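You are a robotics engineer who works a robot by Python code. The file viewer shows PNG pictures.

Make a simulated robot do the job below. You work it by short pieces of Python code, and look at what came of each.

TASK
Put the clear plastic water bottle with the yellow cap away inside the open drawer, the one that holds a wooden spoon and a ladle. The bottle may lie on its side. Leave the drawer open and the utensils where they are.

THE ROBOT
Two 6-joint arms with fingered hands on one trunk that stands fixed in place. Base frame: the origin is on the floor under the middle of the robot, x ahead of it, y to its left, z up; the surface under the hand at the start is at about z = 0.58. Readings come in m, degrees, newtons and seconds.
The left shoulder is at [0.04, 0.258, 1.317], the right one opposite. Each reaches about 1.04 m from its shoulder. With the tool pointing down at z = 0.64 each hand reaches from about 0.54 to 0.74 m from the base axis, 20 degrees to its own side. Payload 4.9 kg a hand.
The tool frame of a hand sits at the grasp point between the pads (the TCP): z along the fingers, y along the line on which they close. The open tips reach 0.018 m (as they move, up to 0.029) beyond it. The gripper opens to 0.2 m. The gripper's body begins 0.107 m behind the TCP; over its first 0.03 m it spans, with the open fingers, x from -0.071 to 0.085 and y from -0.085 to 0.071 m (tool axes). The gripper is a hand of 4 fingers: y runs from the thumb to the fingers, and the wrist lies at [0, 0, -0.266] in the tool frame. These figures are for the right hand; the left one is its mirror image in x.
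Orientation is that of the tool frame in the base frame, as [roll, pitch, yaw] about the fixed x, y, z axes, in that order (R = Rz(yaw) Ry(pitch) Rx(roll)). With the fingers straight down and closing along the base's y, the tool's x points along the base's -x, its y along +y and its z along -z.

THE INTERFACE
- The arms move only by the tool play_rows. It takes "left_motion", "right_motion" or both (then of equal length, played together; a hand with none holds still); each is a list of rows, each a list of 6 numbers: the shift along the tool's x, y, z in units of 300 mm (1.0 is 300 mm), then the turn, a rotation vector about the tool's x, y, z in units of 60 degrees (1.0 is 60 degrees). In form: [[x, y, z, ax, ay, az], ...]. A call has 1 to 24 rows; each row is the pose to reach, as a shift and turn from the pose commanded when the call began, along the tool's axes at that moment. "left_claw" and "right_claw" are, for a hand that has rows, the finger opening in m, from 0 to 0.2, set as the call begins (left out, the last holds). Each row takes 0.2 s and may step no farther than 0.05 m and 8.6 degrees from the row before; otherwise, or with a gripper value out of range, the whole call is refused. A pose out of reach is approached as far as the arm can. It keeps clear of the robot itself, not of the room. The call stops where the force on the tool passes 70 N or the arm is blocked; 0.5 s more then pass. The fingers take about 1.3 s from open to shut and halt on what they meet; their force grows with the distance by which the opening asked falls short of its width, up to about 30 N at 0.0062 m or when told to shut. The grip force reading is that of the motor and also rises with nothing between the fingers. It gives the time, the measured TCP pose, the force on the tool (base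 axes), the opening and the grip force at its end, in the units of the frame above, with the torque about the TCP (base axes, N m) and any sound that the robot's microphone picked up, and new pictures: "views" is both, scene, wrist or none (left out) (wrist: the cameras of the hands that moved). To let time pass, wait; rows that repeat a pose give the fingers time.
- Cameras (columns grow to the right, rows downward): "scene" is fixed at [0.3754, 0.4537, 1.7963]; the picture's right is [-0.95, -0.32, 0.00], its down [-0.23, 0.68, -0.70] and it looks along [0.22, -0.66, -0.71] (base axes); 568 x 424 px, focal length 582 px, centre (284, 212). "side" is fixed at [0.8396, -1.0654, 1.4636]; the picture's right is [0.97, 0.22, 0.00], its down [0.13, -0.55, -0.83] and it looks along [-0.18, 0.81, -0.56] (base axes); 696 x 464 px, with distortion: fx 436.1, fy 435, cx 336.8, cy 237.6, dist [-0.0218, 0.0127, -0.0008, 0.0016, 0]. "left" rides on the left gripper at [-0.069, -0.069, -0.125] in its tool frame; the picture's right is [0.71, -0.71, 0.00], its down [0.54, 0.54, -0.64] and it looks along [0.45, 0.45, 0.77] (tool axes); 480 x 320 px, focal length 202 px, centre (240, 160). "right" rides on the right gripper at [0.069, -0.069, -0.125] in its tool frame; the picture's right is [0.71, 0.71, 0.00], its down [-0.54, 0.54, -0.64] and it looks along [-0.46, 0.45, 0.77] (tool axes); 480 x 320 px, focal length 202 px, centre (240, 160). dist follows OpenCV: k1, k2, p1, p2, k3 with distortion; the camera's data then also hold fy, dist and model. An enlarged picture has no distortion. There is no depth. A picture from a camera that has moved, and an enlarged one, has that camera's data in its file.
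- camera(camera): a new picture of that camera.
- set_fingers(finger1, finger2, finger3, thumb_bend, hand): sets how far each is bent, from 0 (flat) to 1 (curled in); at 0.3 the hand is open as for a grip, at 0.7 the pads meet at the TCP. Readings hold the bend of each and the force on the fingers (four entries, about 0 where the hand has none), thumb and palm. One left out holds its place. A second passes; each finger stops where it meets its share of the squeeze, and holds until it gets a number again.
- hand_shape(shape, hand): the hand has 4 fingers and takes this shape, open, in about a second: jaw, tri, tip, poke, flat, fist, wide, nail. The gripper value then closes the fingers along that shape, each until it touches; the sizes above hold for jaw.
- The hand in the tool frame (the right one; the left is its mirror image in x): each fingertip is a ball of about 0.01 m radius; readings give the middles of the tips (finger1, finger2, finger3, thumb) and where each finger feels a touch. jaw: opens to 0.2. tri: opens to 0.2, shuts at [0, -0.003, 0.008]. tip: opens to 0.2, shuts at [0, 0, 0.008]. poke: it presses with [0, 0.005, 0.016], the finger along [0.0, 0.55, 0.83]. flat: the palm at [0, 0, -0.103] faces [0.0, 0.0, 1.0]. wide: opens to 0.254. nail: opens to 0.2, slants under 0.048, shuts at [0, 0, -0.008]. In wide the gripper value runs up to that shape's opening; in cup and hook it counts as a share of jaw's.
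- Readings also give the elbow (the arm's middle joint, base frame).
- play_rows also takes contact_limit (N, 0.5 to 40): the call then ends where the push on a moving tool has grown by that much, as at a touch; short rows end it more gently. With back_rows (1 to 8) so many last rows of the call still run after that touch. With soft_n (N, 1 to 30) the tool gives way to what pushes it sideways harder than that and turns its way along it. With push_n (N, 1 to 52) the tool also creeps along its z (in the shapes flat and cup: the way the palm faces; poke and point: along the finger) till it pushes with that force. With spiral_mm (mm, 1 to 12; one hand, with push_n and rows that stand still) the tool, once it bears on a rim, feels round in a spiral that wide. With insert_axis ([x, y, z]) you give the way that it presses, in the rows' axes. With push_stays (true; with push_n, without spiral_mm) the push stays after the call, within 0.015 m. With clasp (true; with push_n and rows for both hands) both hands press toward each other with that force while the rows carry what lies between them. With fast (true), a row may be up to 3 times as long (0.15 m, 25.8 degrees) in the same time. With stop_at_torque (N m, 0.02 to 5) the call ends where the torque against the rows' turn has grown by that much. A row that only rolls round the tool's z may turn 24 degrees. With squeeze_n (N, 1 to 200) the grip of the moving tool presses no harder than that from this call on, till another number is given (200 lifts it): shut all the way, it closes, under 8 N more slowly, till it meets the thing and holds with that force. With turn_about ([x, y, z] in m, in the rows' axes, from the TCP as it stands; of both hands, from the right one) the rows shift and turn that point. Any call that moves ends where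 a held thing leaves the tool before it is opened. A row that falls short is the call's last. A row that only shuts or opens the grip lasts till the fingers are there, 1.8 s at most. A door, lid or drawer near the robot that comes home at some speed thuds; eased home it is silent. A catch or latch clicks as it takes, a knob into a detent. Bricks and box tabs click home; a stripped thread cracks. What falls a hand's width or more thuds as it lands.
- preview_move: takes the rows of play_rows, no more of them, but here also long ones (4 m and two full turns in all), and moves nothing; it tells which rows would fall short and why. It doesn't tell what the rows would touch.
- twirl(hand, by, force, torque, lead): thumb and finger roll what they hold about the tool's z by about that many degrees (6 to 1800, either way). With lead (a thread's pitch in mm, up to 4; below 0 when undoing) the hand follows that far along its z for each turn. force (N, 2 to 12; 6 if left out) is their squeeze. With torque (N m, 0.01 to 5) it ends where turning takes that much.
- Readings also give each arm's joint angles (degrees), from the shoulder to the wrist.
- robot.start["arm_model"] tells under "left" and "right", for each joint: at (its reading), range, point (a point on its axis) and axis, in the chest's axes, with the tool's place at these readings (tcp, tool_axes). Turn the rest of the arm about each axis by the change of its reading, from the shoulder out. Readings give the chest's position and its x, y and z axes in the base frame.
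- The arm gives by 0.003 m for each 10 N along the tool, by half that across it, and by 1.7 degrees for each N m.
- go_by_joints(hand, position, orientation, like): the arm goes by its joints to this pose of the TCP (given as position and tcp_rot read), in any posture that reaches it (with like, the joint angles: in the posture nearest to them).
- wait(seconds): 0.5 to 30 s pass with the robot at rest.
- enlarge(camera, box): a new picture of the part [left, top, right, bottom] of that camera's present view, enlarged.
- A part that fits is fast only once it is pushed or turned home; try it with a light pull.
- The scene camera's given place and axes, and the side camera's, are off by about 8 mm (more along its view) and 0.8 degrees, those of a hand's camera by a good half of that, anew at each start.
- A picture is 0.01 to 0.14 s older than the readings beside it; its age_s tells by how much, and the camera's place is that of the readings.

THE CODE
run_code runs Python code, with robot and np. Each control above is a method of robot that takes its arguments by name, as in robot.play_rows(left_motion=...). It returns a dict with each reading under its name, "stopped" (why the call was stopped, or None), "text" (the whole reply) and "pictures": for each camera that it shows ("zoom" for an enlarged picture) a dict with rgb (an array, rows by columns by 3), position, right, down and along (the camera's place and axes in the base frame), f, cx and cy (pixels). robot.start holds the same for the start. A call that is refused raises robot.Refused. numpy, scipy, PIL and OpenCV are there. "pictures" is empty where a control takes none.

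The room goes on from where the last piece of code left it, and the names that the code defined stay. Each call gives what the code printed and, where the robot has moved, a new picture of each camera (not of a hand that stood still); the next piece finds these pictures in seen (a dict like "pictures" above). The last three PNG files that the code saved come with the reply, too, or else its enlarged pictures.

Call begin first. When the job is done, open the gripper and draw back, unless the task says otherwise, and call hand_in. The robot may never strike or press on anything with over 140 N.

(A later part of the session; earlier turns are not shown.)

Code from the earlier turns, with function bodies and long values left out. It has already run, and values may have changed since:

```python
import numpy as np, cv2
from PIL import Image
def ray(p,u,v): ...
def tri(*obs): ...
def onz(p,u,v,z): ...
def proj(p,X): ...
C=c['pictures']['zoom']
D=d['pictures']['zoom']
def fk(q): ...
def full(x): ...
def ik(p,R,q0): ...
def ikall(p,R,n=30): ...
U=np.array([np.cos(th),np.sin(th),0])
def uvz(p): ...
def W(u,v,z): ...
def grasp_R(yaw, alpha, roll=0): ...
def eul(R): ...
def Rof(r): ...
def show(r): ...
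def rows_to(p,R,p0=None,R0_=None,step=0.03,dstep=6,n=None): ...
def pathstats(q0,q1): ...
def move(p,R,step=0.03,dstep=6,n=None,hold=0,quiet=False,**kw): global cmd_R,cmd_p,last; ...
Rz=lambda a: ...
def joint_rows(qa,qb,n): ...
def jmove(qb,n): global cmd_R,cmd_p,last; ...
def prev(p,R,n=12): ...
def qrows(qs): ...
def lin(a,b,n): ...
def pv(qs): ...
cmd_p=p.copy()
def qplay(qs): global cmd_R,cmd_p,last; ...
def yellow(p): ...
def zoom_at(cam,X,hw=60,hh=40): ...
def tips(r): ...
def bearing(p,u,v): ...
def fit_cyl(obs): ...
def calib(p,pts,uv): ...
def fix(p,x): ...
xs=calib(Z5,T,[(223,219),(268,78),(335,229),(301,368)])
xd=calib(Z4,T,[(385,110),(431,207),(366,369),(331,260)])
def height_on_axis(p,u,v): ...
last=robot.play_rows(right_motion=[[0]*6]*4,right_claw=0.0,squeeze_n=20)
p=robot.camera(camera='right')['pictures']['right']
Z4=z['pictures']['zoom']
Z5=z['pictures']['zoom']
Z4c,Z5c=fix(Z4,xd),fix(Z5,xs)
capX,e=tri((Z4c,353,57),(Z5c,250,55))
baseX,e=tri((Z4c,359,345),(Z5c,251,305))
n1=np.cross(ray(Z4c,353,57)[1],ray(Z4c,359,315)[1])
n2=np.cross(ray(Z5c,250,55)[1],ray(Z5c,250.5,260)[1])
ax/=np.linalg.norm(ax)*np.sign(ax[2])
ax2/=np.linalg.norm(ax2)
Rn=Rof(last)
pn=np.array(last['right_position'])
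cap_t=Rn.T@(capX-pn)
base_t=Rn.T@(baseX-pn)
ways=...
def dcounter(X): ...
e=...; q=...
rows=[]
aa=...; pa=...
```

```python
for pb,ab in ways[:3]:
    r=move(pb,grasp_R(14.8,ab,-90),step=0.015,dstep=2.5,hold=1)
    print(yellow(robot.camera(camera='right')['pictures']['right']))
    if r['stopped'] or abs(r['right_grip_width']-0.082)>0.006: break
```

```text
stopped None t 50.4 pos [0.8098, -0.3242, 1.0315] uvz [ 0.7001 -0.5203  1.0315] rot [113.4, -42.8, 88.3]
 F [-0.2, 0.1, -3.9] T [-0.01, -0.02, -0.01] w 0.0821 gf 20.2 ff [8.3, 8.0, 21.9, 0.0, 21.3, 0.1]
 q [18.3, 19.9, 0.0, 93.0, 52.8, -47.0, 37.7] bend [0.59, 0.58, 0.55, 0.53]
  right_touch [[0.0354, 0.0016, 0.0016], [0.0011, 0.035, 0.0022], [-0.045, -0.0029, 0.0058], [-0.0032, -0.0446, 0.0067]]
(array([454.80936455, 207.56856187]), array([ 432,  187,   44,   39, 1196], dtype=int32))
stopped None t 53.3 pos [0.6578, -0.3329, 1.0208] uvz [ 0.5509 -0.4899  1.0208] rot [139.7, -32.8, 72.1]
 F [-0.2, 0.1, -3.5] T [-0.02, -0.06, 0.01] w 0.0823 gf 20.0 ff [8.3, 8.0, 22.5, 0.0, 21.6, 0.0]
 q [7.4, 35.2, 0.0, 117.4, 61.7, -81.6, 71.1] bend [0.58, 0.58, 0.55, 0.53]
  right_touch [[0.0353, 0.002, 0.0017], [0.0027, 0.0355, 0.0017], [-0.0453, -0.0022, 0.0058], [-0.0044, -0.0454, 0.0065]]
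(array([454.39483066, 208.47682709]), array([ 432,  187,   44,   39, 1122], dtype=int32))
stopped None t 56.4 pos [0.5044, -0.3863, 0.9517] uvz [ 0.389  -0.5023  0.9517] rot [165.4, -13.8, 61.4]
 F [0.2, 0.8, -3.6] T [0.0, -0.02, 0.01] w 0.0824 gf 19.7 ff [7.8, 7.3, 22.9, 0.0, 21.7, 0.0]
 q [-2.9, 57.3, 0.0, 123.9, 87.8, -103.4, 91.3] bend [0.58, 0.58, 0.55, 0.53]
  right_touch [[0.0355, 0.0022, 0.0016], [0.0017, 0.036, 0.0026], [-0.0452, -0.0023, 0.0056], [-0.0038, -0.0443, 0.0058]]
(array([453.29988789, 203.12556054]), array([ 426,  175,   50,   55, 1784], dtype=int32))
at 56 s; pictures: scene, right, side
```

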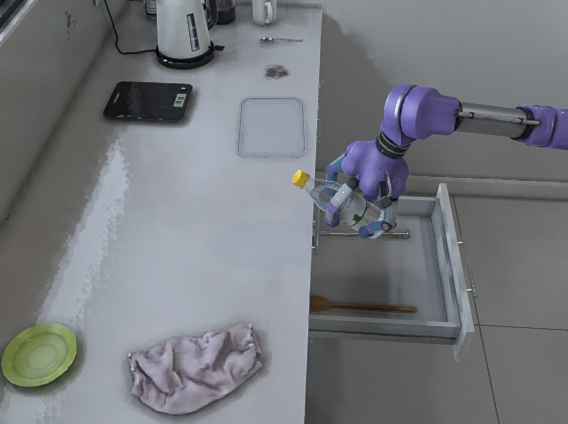

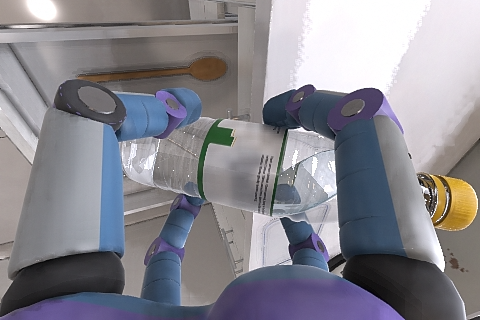

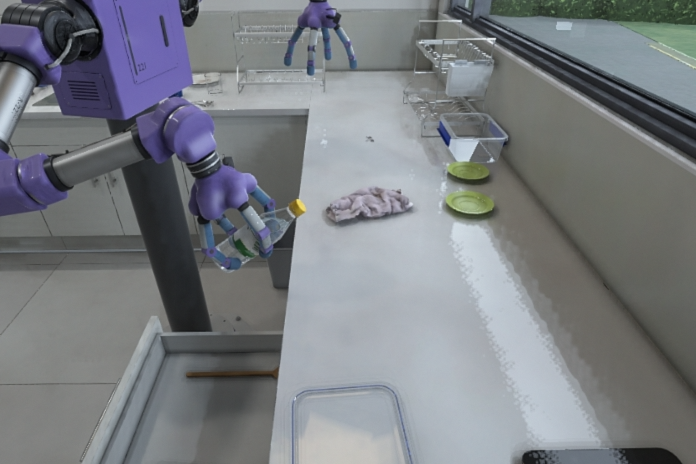

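```python
R8=seen['right']
nxt=[(W(0.262,-0.51,0.83),90),(W(0.25,-0.66,0.745),106.7)]
q=np.array(last['right_joint angles']);pa,aa=cmd_p.copy(),70;ok=True
for pb,ab in nxt:
    for s in (0.25,0.5,0.75,1):
        P=pa+(pb-pa)*s;R=grasp_R(14.8,aa+(ab-aa)*s,-90);q,e=ik(P,R,q)
        cl=min(dcounter(P+R@cap_t)-0.018,dcounter(P+R@base_t)-0.033);print(q.round(0),round(e,4),round(cl,3));ok&=(e<1e-3 and q[1]<75 and cl>0.02)
    pa,aa=pb,ab
if ok:
  for pb,ab in nxt:
    r=move(pb,grasp_R(14.8,ab,-90),step=0.012,dstep=2.5,hold=1)
    if r['stopped'] or abs(r['right_grip_width']-0.082)>0.006: break
  z=robot.enlarge(camera='side',box=[70,250,340,464]);Z4=z['pictures']['zoom'];Image.fromarray(Z4['rgb']).save('z4.png')
  z=robot.enlarge(camera='scene',box=[280,170,500,350]);Z5=z['pictures']['zoom'];Image.fromarray(Z5['rgb']).save('z5.png')
```

```text
[  -7.   59.    0.  123.   89. -104.   91.] 0.0 0.124
[ -11.   59.    0.  123.   89. -105.   91.] 0.0 0.087
[ -14.   59.    0.  122.   89. -107.   91.] 0.0 0.051
[ -17.   57.    0.  120.   89. -111.   91.] 0.0 0.041
[ -13.   52.    0.  112.   90. -117.   87.] 0.0 0.036
[  -8.   48.    0.  103.   90. -124.   83.] 0.0 0.036
[  -2.   44.    0.   94.   87. -128.   78.] 0.0 0.038
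[   4.   41.    0.   83.   83. -131.   72.] 0.0 0.04
stopped None t 59.9 pos [0.3828, -0.4271, 0.8293] uvz [ 0.261  -0.5107  0.8293] rot [-179.9, -0.1, 59.9]
 F [-0.5, 0.5, -3.7] T [0.0, 0.01, 0.0] w 0.0822 gf 19.9 ff [6.7, 6.2, 23.0, 0.0, 21.8, 0.0]
 q [-17.4, 57.3, 0.0, 120.1, 88.7, -109.4, 90.3] bend [0.58, 0.58, 0.55, 0.53]
  right_touch [[0.0362, 0.0034, 0.0035], [0.0007, 0.0367, 0.002], [-0.0443, -0.0018, 0.0061], [-0.0036, -0.0442, 0.0061]]
stopped None t 63.6 pos [0.4112, -0.5736, 0.7451] uvz [ 0.251  -0.6596  0.7451] rot [-167.8, 11.8, 61.1]
 F [-0.3, 1.0, -4.5] T [0.01, 0.03, 0.03] w 0.0825 gf 20.2 ff [6.7, 5.9, 22.9, 0.1, 21.7, 0.1]
 q [3.6, 40.6, 0.0, 83.0, 82.8, -131.3, 72.9] bend [0.58, 0.58, 0.55, 0.53]
  right_touch [[0.0361, 0.0031, 0.002], [0.002, 0.0359, 0.0022], [-0.0449, -0.0016, 0.0058], [-0.0048, -0.045, 0.0052]]
at 64 s; pictures: scene, right, side, z4.png, z5.png
```

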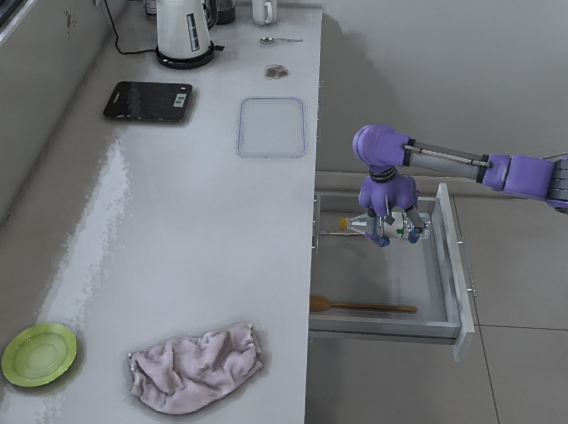

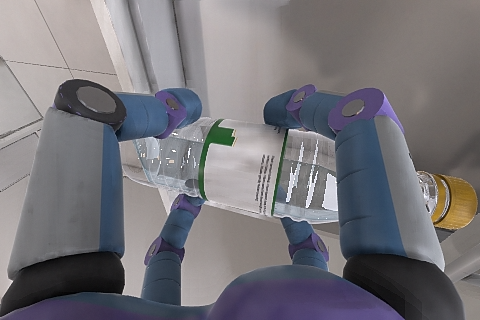

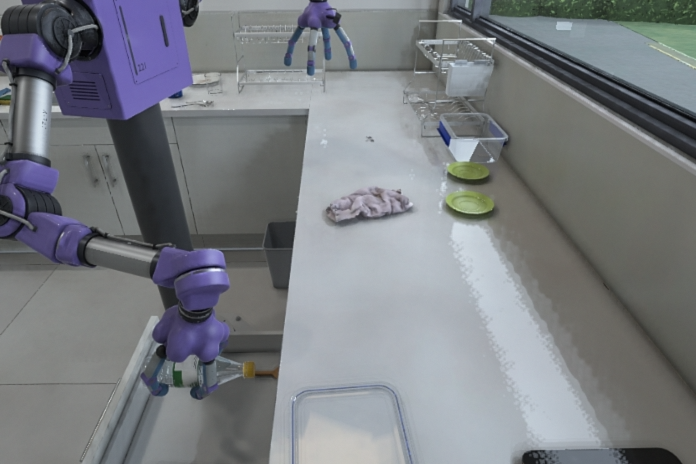

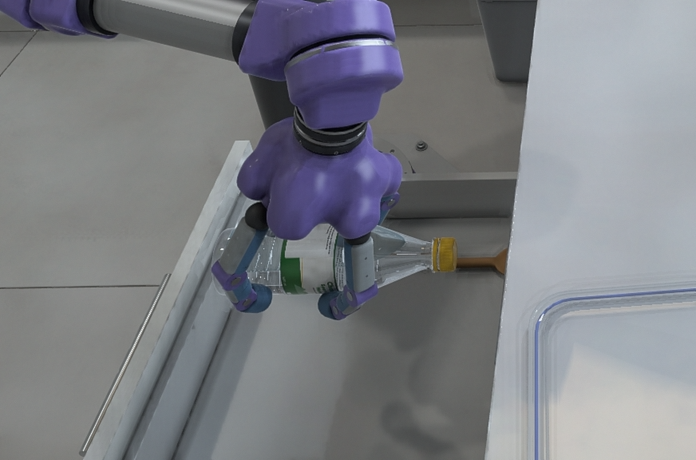

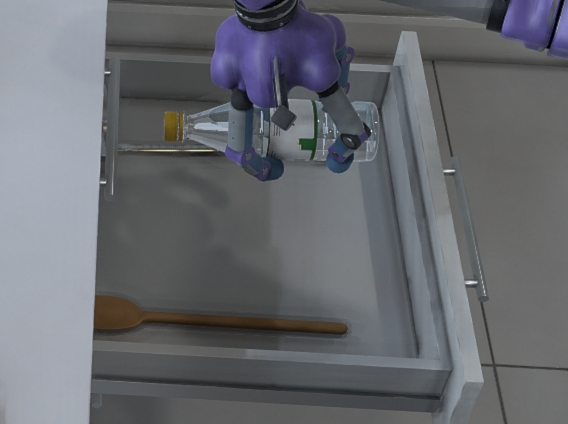

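```python
Z4c,Z5c=fix(Z4,xd),fix(Z5,xs)
c1,e1=tri((Z4c,455,255),(Z5c,164,126));b1,e2=tri((Z4c,216,261),(Z5c,376,132))
print('cap',uvz(c1),e1,'base',uvz(b1),e2,'pitch',np.degrees(np.arcsin((c1-b1)[2]/np.linalg.norm(c1-b1))))
Rn=Rof(last);pn=np.array(last['right_position']);print('pred',uvz(pn+Rn@cap_t),uvz(pn+Rn@base_t))
R9=seen['right']
print('front wall top (scene)',[uvz(onz(Z5c,u,v,0.655)) for u,v in ((392,68),(438,362))],'floor edge',[uvz(onz(Z5c,u,v,0.58)) for u,v in ((384,103),(418,350))])
print('front wall floor (side)',[uvz(onz(Z4c,u,v,0.58)) for u,v in ((175,458),(225,330))])
print('spoon',tri((fix(C,xs),326,288),(fix(D,xd),341,222),(R8,80,77)))
```

```text
cap [ 0.3923 -0.6575  0.7551] [0.0008, 0.0008] base [ 0.1733 -0.6589  0.7579] [0.0005, 0.0005] pitch -0.7327381979978056
pred [ 0.3883 -0.6602  0.7535] [ 0.1801 -0.6578  0.755 ]
front wall top (scene) [array([ 0.1125, -0.8642,  0.655 ]), array([ 0.1206, -0.4503,  0.655 ])] floor edge [array([ 0.1064, -0.8802,  0.58  ]), array([ 0.1158, -0.516 ,  0.58  ])]
front wall floor (side) [array([ 0.1181, -0.7449,  0.58  ]), array([ 0.1198, -0.6055,  0.58  ])]
spoon (array([ 0.3213, -0.4645,  0.5899]), [0.0025, 0.0025, 0.0003])
at 64 s; pictures: none, as the robot has not moved
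```

```python
Rl=grasp_R(14.8,106.2,-90)
r=move(W(0.258,-0.66,0.645),Rl,step=0.01,hold=1,contact_limit=8)
if not r['stopped']:
    r=move(W(0.258,-0.66,0.59),Rl,step=0.0025,contact_limit=3)
    w=robot.wait(seconds=1);show(w)
z=robot.enlarge(camera='side',box=[70,280,340,464]);Z4=z['pictures']['zoom'];Image.fromarray(Z4['rgb']).save('z4.png')
z=robot.enlarge(camera='scene',box=[280,170,500,350]);Z5=z['pictures']['zoom'];Image.fromarray(Z5['rgb']).save('z5.png')
```

```text
stopped None t 68.1 pos [0.418, -0.5737, 0.6447] uvz [ 0.2576 -0.6614  0.6447] rot [-168.7, 11.5, 60.9]
 F [0.0, -1.1, -3.1] T [-0.02, 0.07, 0.02] w 0.0825 gf 20.0 ff [5.7, 5.4, 22.9, 0.0, 21.8, 0.0]
 q [8.1, 31.8, 0.0, 67.0, 62.1, -113.6, 56.1] bend [0.58, 0.58, 0.55, 0.53]
  right_touch [[0.0353, 0.0026, 0.0024], [0.0013, 0.0362, 0.0019], [-0.0454, -0.0024, 0.0067], [-0.0037, -0.0448, 0.0061]]
!! short/stop: time: 72.3

stopped stopped in row 19 (right hand): the force on the tool changed by as much as was asked; the commanded pose now lies on the row's line, as far along as the tool got t 72.3 pos [0.4181, -0.5725, 0.6051] uvz [ 0.258  -0.6603  0.6051] rot [-168.7, 11.5, 60.9]
 F [-0.3, -0.5, -3.3] T [0.03, 0.06, 0.0] w 0.0824 gf 19.8 ff [7.0, 4.4, 22.6, 0.0, 21.0, 0.0]
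 q [10.9, 28.9, 0.0, 58.3, 54.8, -105.3, 49.5] bend [0.58, 0.58, 0.55, 0.53]
  right_touch [[0.036, 0.0026, 0.0047], [0.0017, 0.0369, 0.0021], [-0.0451, -0.0026, 0.0059], [-0.0034, -0.0448, 0.0054]]
stopped None t 73.3 pos [0.4181, -0.5724, 0.6051] uvz [ 0.258  -0.6602  0.6051] rot [-168.7, 11.5, 60.9]
 F [0.4, -0.6, -3.8] T [0.02, 0.04, -0.02] w 0.0824 gf 20.5 ff [6.7, 4.5, 22.6, 0.1, 21.0, 0.0]
 q [10.9, 28.9, 0.0, 58.3, 54.8, -105.4, 49.5] bend [0.58, 0.58, 0.55, 0.53]
  right_touch [[0.0359, 0.0022, 0.0052], [0.0018, 0.036, 0.002], [-0.0447, -0.0017, 0.0062], [-0.0036, -0.0449, 0.006]]
at 73 s; pictures: scene, right, side, z4.png, z5.png
```

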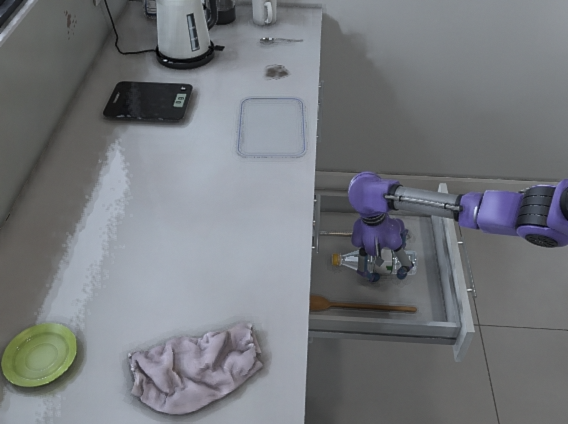

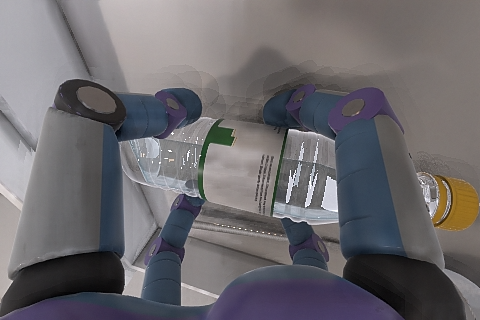

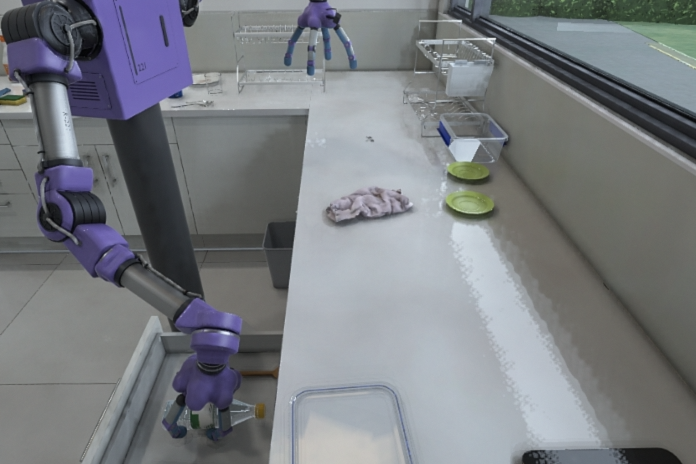

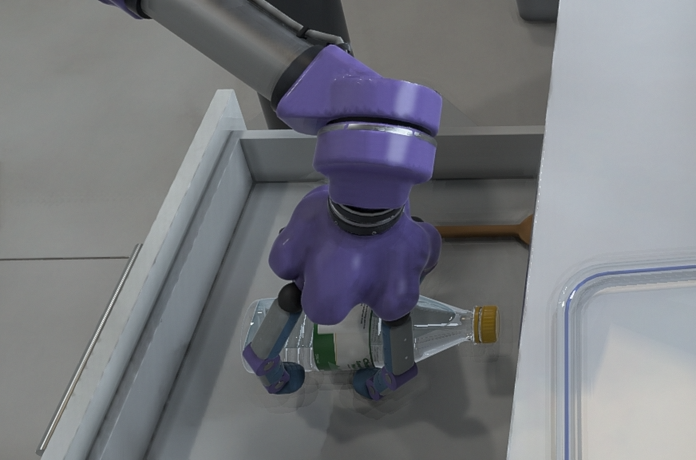

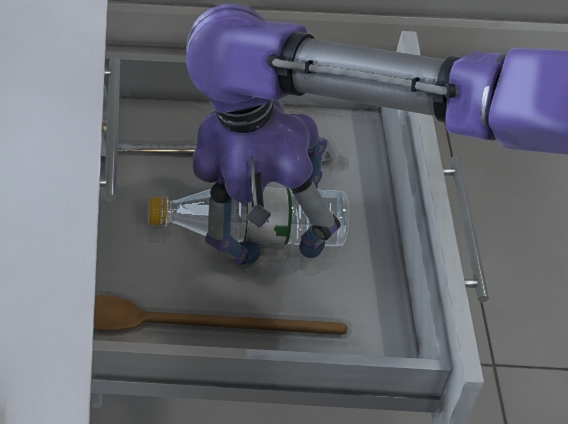

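```python
print([uvz(t) for t in tips(last)])
cmd_R=Rl.copy()
r=move(W(0.258,-0.6602,0.6035),grasp_R(14.8,102.5,-90),n=10,contact_limit=3.5)
w=robot.wait(seconds=1.5);show(w);print([uvz(t) for t in tips(w)])
```

```text
[array([ 0.2837, -0.6303,  0.5929]), array([ 0.2831, -0.6906,  0.5926]), array([ 0.2249, -0.6966,  0.6086]), array([ 0.2232, -0.6253,  0.6086])]
!! short/stop: time: 75.1

stopped stopped in row 6 (right hand): the force on the tool changed by as much as was asked; the commanded pose now lies on the row's line, as far along as the tool got t 75.1 pos [0.417, -0.5726, 0.6042] uvz [ 0.2569 -0.6601  0.6042] rot [-169.4, 10.6, 60.9]
 F [0.5, 0.0, -3.5] T [-0.05, 0.2, -0.01] w 0.0824 gf 19.5 ff [5.5, 4.3, 23.1, 0.0, 21.6, 0.0]
 q [9.6, 29.5, 0.0, 59.9, 55.9, -104.4, 49.4] bend [0.58, 0.58, 0.55, 0.53]
  right_touch [[0.0358, 0.0024, 0.002], [0.002, 0.0362, 0.0023], [-0.0444, -0.0004, 0.0055], [-0.0044, -0.045, 0.0059]]
stopped None t 76.6 pos [0.4183, -0.5707, 0.6047] uvz [ 0.2586 -0.6586  0.6047] rot [-169.7, 10.3, 60.8]
 F [-0.9, -1.0, -2.3] T [-0.03, 0.19, 0.03] w 0.0824 gf 19.9 ff [5.5, 4.3, 23.1, 0.0, 21.4, 0.1]
 q [9.5, 29.6, 0.0, 60.0, 56.0, -104.2, 49.3] bend [0.58, 0.58, 0.55, 0.53]
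  right_touch [[0.036, 0.0025, 0.0021], [0.0023, 0.036, 0.0029], [-0.0445, -0.0012, 0.0058], [-0.0038, -0.0444, 0.0066]]
[array([ 0.2842, -0.6284,  0.5922]), array([ 0.2841, -0.6888,  0.5928]), array([ 0.2256, -0.695 ,  0.6072]), array([ 0.2226, -0.6232,  0.6077])]
at 77 s; pictures: scene, side
```

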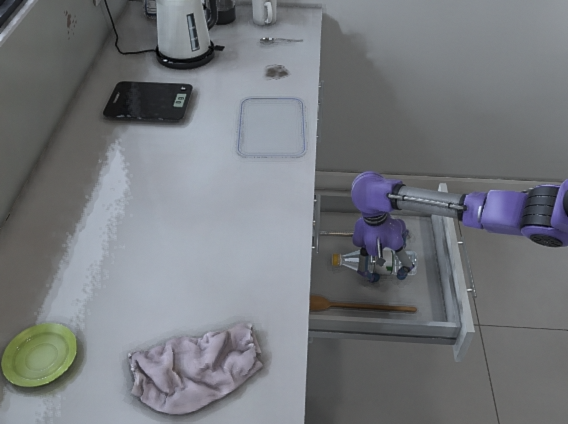

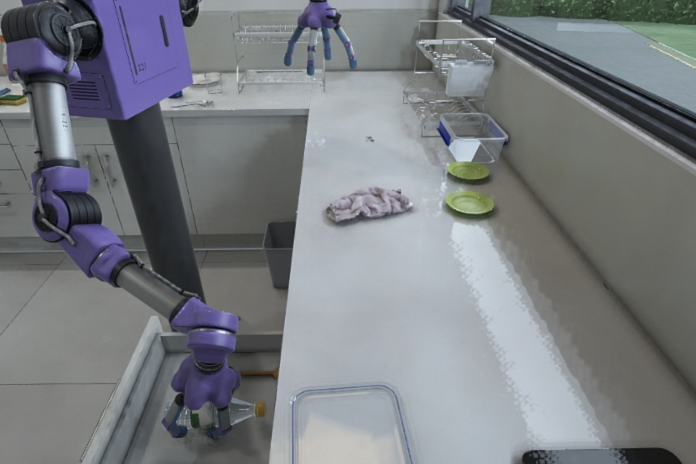

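```python
cmd_p=np.array(w['right_position']);cmd_R=Rof(w)
for wd,dz in ((0.068,0.0008),(0.076,0.001),(0.084,0.0015),(0.094,0.002),(0.106,0.003)):
    r=move(cmd_p+[0,0,dz],cmd_R,n=1,hold=4,right_claw=wd,quiet=True)
    print(wd,r['stopped'],r['right_position'],r['right_contact_force'],r['right_grip_width'],r['right_finger forces'],[round(t[2],4) for t in tips(r)],[l for l in r['text'].split('\n') if 'sound' in l or 'heard' in l])
    if r['right_contact_force'][2]>6: move(cmd_p+[0,0,0.002],cmd_R,n=1,hold=1)
w=robot.wait(seconds=2);show(w)
z=robot.enlarge(camera='side',box=[70,280,340,464]);Z4=z['pictures']['zoom'];Image.fromarray(Z4['rgb']).save('z4.png')
z=robot.enlarge(camera='scene',box=[280,170,500,350]);Z5=z['pictures']['zoom'];Image.fromarray(Z5['rgb']).save('z5.png')
```

```text
0.068 None [0.4182, -0.5706, 0.6049] [0.1, 0.0, -2.7] 0.0824 [5.5, 4.2, 23.3, 0.0, 21.4, 0.1] [np.float64(0.5924), np.float64(0.593), np.float64(0.6074), np.float64(0.6085)] []
0.076 None [0.4172, -0.5704, 0.6058] [-0.6, -1.0, -4.2] 0.0825 [5.3, 4.3, 23.2, 0.1, 21.5, 0.0] [np.float64(0.592), np.float64(0.5927), np.float64(0.6082), np.float64(0.6094)] []
0.084 None [0.4172, -0.5719, 0.6062] [0.6, -0.2, -4.0] 0.0859 [2.5, 2.5, 3.2, 0.0, 2.8, 0.1] [np.float64(0.5922), np.float64(0.5934), np.float64(0.6088), np.float64(0.61)] []
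0.094 None [0.4186, -0.5717, 0.6078] [0.1, -0.4, -3.1] 0.0925 [2.1, 1.7, 0.5, 0.0, 0.5, 0.1] [np.float64(0.5938), np.float64(0.5946), np.float64(0.6115), np.float64(0.6108)] []
0.106 None [0.4186, -0.5719, 0.6113] [0.0, 0.1, 0.0] 0.1068 [0.0, 0.0, 0.0, 0.0, 0.0, 0.0] [np.float64(0.5924), np.float64(0.5929), np.float64(0.6148), np.float64(0.6149)] []
stopped None t 85.0 pos [0.4186, -0.5718, 0.6113] uvz [ 0.2586 -0.6598  0.6113] rot [-169.8, 10.2, 60.7]
 F [-0.6, -0.1, -0.2] T [0.03, -0.02, 0.0] w 0.1068 gf 0.1 ff [0.1, 0.0, 0.1, 0.0, 0.0, 0.1]
 q [8.8, 30.2, 0.0, 61.9, 57.4, -105.4, 50.4] bend [0.49, 0.49, 0.49, 0.48]
at 85 s; pictures: scene, right, side, z4.png, z5.png
```

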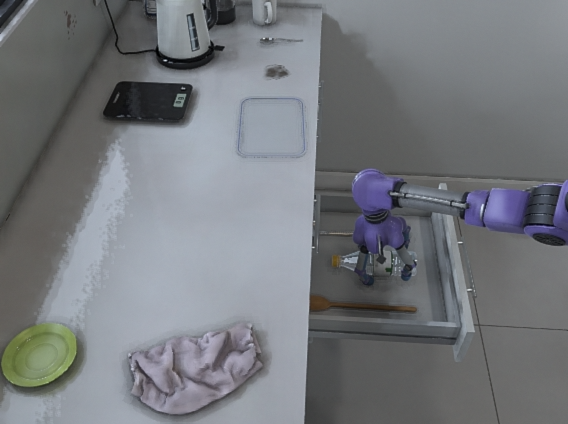

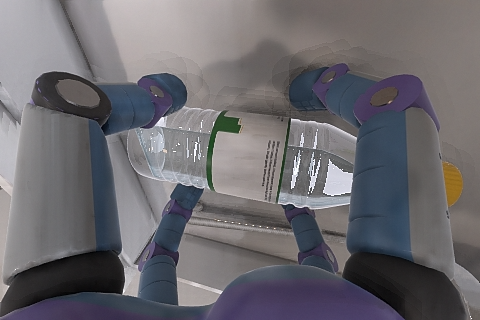

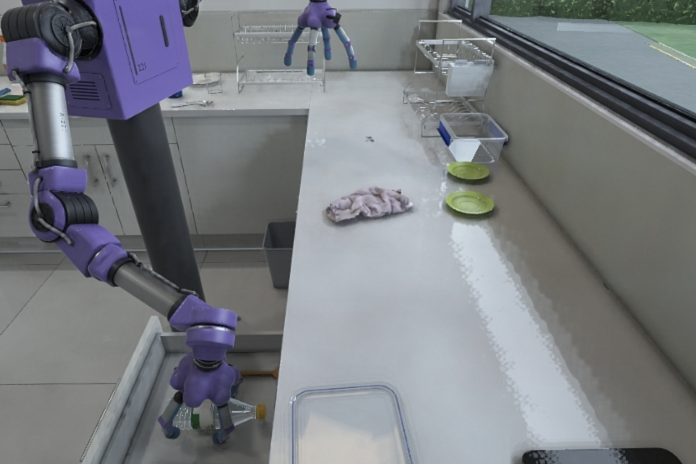

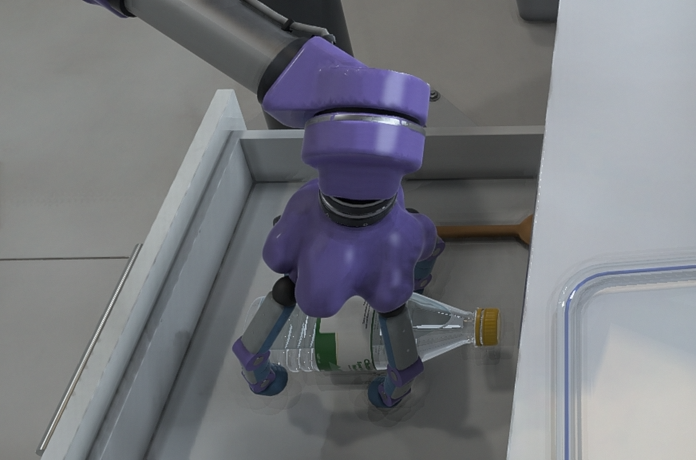

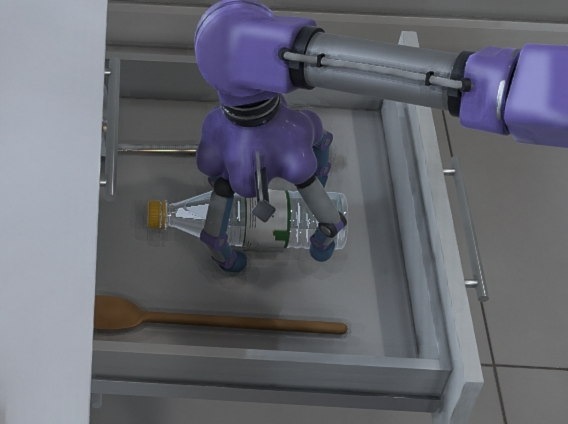

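```python
r=move(cmd_p+[0,0,0.003],cmd_R,n=1,hold=1,quiet=True)
r=move(cmd_p+[0,0,0.004],cmd_R,n=1,hold=3,right_claw=0.122,quiet=True);print(r['right_contact_force'],r['right_finger forces'])
r=move(cmd_p+[0,0,0.005],cmd_R,n=1,hold=3,right_claw=0.138,quiet=True);print(r['right_contact_force'],r['right_finger forces'])
r=move(cmd_p+[0,0,0.06],cmd_R,step=0.006,hold=1,contact_limit=5)
if not r['stopped']:
    r=move(W(0.26,-0.64,0.76),grasp_R(14.8,95,-90),step=0.015,hold=1)
z=robot.enlarge(camera='scene',box=[280,170,500,350]);Z5=z['pictures']['zoom'];Image.fromarray(Z5['rgb']).save('z5.png')
```

```text
[-0.2, 0.7, -0.9] [0.1, 0.0, 0.1, 0.1, 0.0, 0.0]
[0.0, -0.4, -0.1] [0.1, 0.1, 0.0, 0.1, 0.0, 0.0]
stopped None t 90.1 pos [0.4179, -0.5713, 0.6836] uvz [ 0.2581 -0.6591  0.6836] rot [-169.9, 10.3, 60.7]
 F [0.8, 0.3, -0.7] T [0.02, -0.04, 0.0] w 0.1362 gf 0.0 ff [0.1, 0.0, 0.0, 0.0, 0.0, 0.0]
 q [4.7, 35.9, 0.0, 75.3, 70.0, -117.9, 61.4] bend [0.43, 0.43, 0.42, 0.43]
stopped None t 91.9 pos [0.4155, -0.5542, 0.7607] uvz [ 0.2601 -0.642   0.7607] rot [-176.5, 3.6, 60.0]
 F [0.8, -1.2, 0.7] T [-0.02, 0.0, -0.01] w 0.1362 gf 0.1 ff [0.0, 0.0, 0.1, 0.0, 0.0, 0.0]
 q [-7.3, 50.6, 0.0, 94.3, 84.7, -109.9, 68.9] bend [0.43, 0.43, 0.42, 0.43]
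at 92 s; pictures: scene, right, side, z5.png
```

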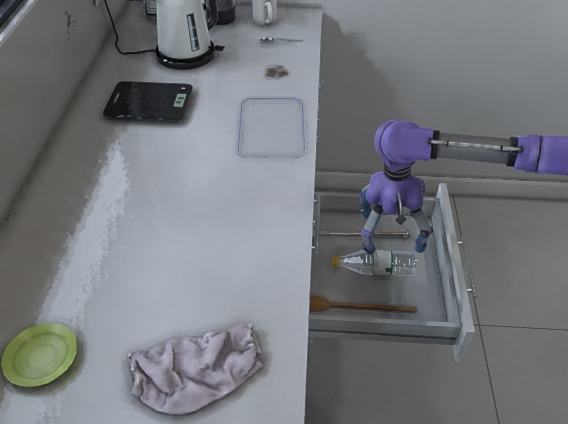

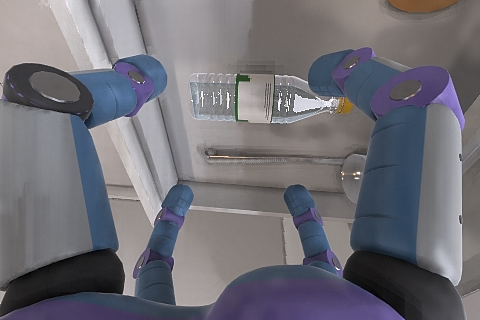

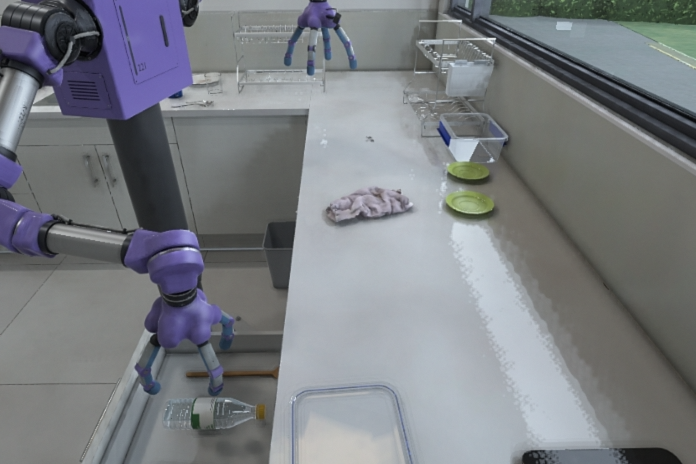

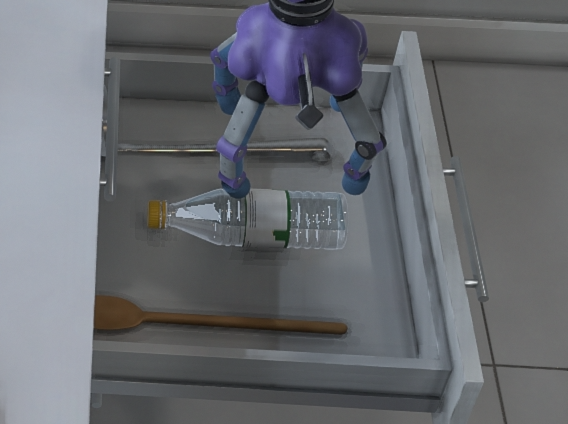

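```python
move(W(0.262,-0.51,0.83),grasp_R(14.8,90,-90),step=0.02,hold=1,quiet=True)
move(W(0.37,-0.49,0.96),grasp_R(14.8,68,-90),step=0.02,dstep=4,hold=1,quiet=True)
move(W(0.50,-0.48,1.04),grasp_R(14.8,42,-90),step=0.02,dstep=4,hold=3,right_claw=0.2)
w=robot.wait(seconds=5)
z=robot.enlarge(camera='scene',box=[290,160,500,380]);E=z['pictures']['zoom']
Image.fromarray(np.hstack([C['rgb'],E['rgb']])).save('cmp.png')
z=robot.enlarge(camera='side',box=[60,290,320,464]);E2=z['pictures']['zoom']
Image.fromarray(np.hstack([D['rgb'],E2['rgb']])).save('cmp2.png')
```

```text
stopped None t 98.6 pos [0.6081, -0.3383, 1.0411] uvz [ 0.5015 -0.4824  1.0411] rot [141.9, -31.9, 70.8]
 F [-0.1, 0.7, -0.7] T [-0.03, 0.0, 0.01] w 0.1999 gf 0.0 ff [0.0, 0.0, 0.1, 0.0, 0.0, 0.1]
 q [0.5, 51.8, 0.0, 126.0, 67.1, -76.8, 82.4] bend [0.3, 0.3, 0.3, 0.3]
at 104 s; pictures: scene, right, side, cmp.png, cmp2.png
```

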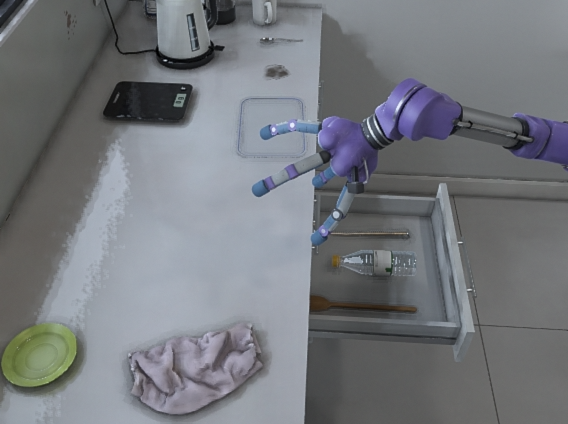

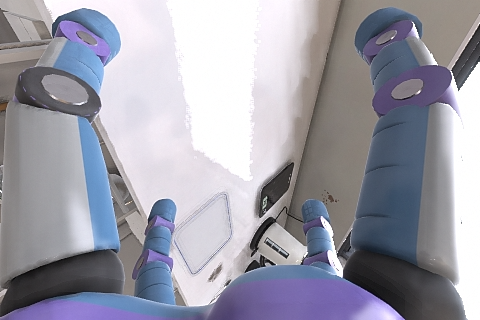

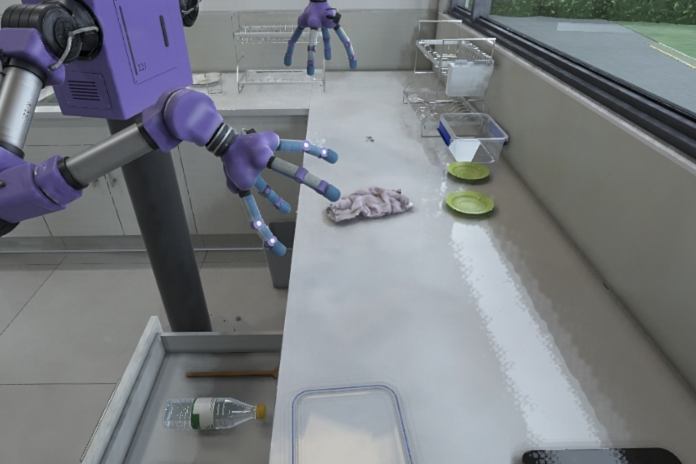

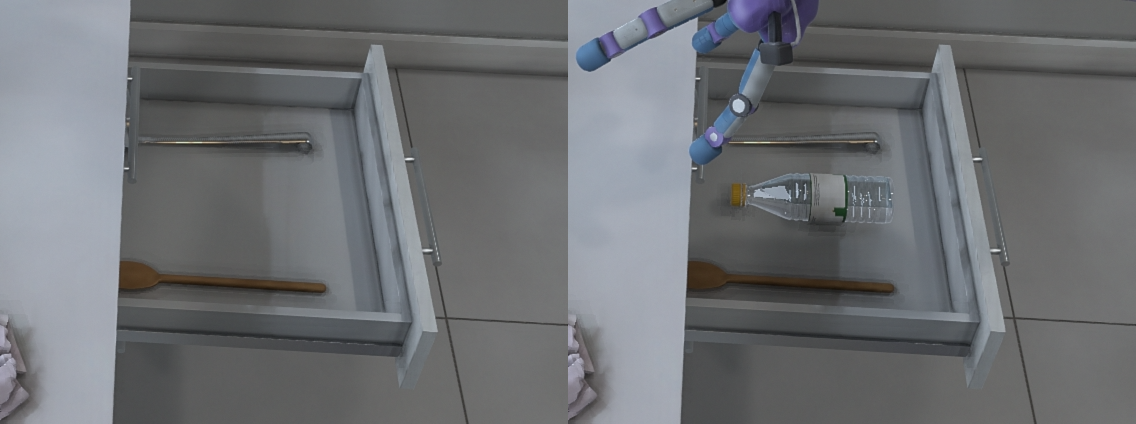

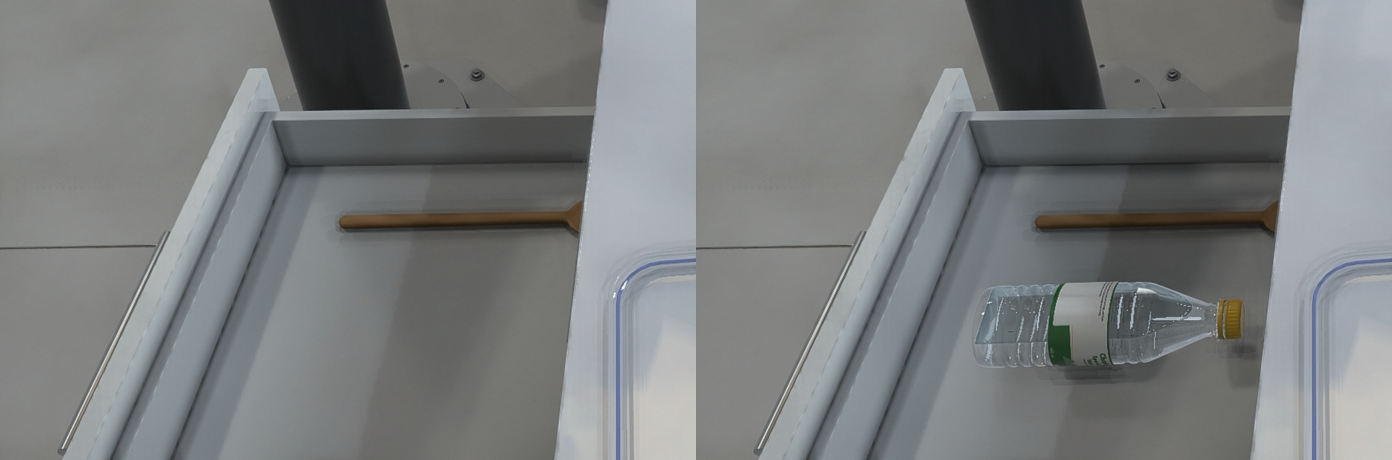

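Request:
hand_in()

```text
Handed in.
```

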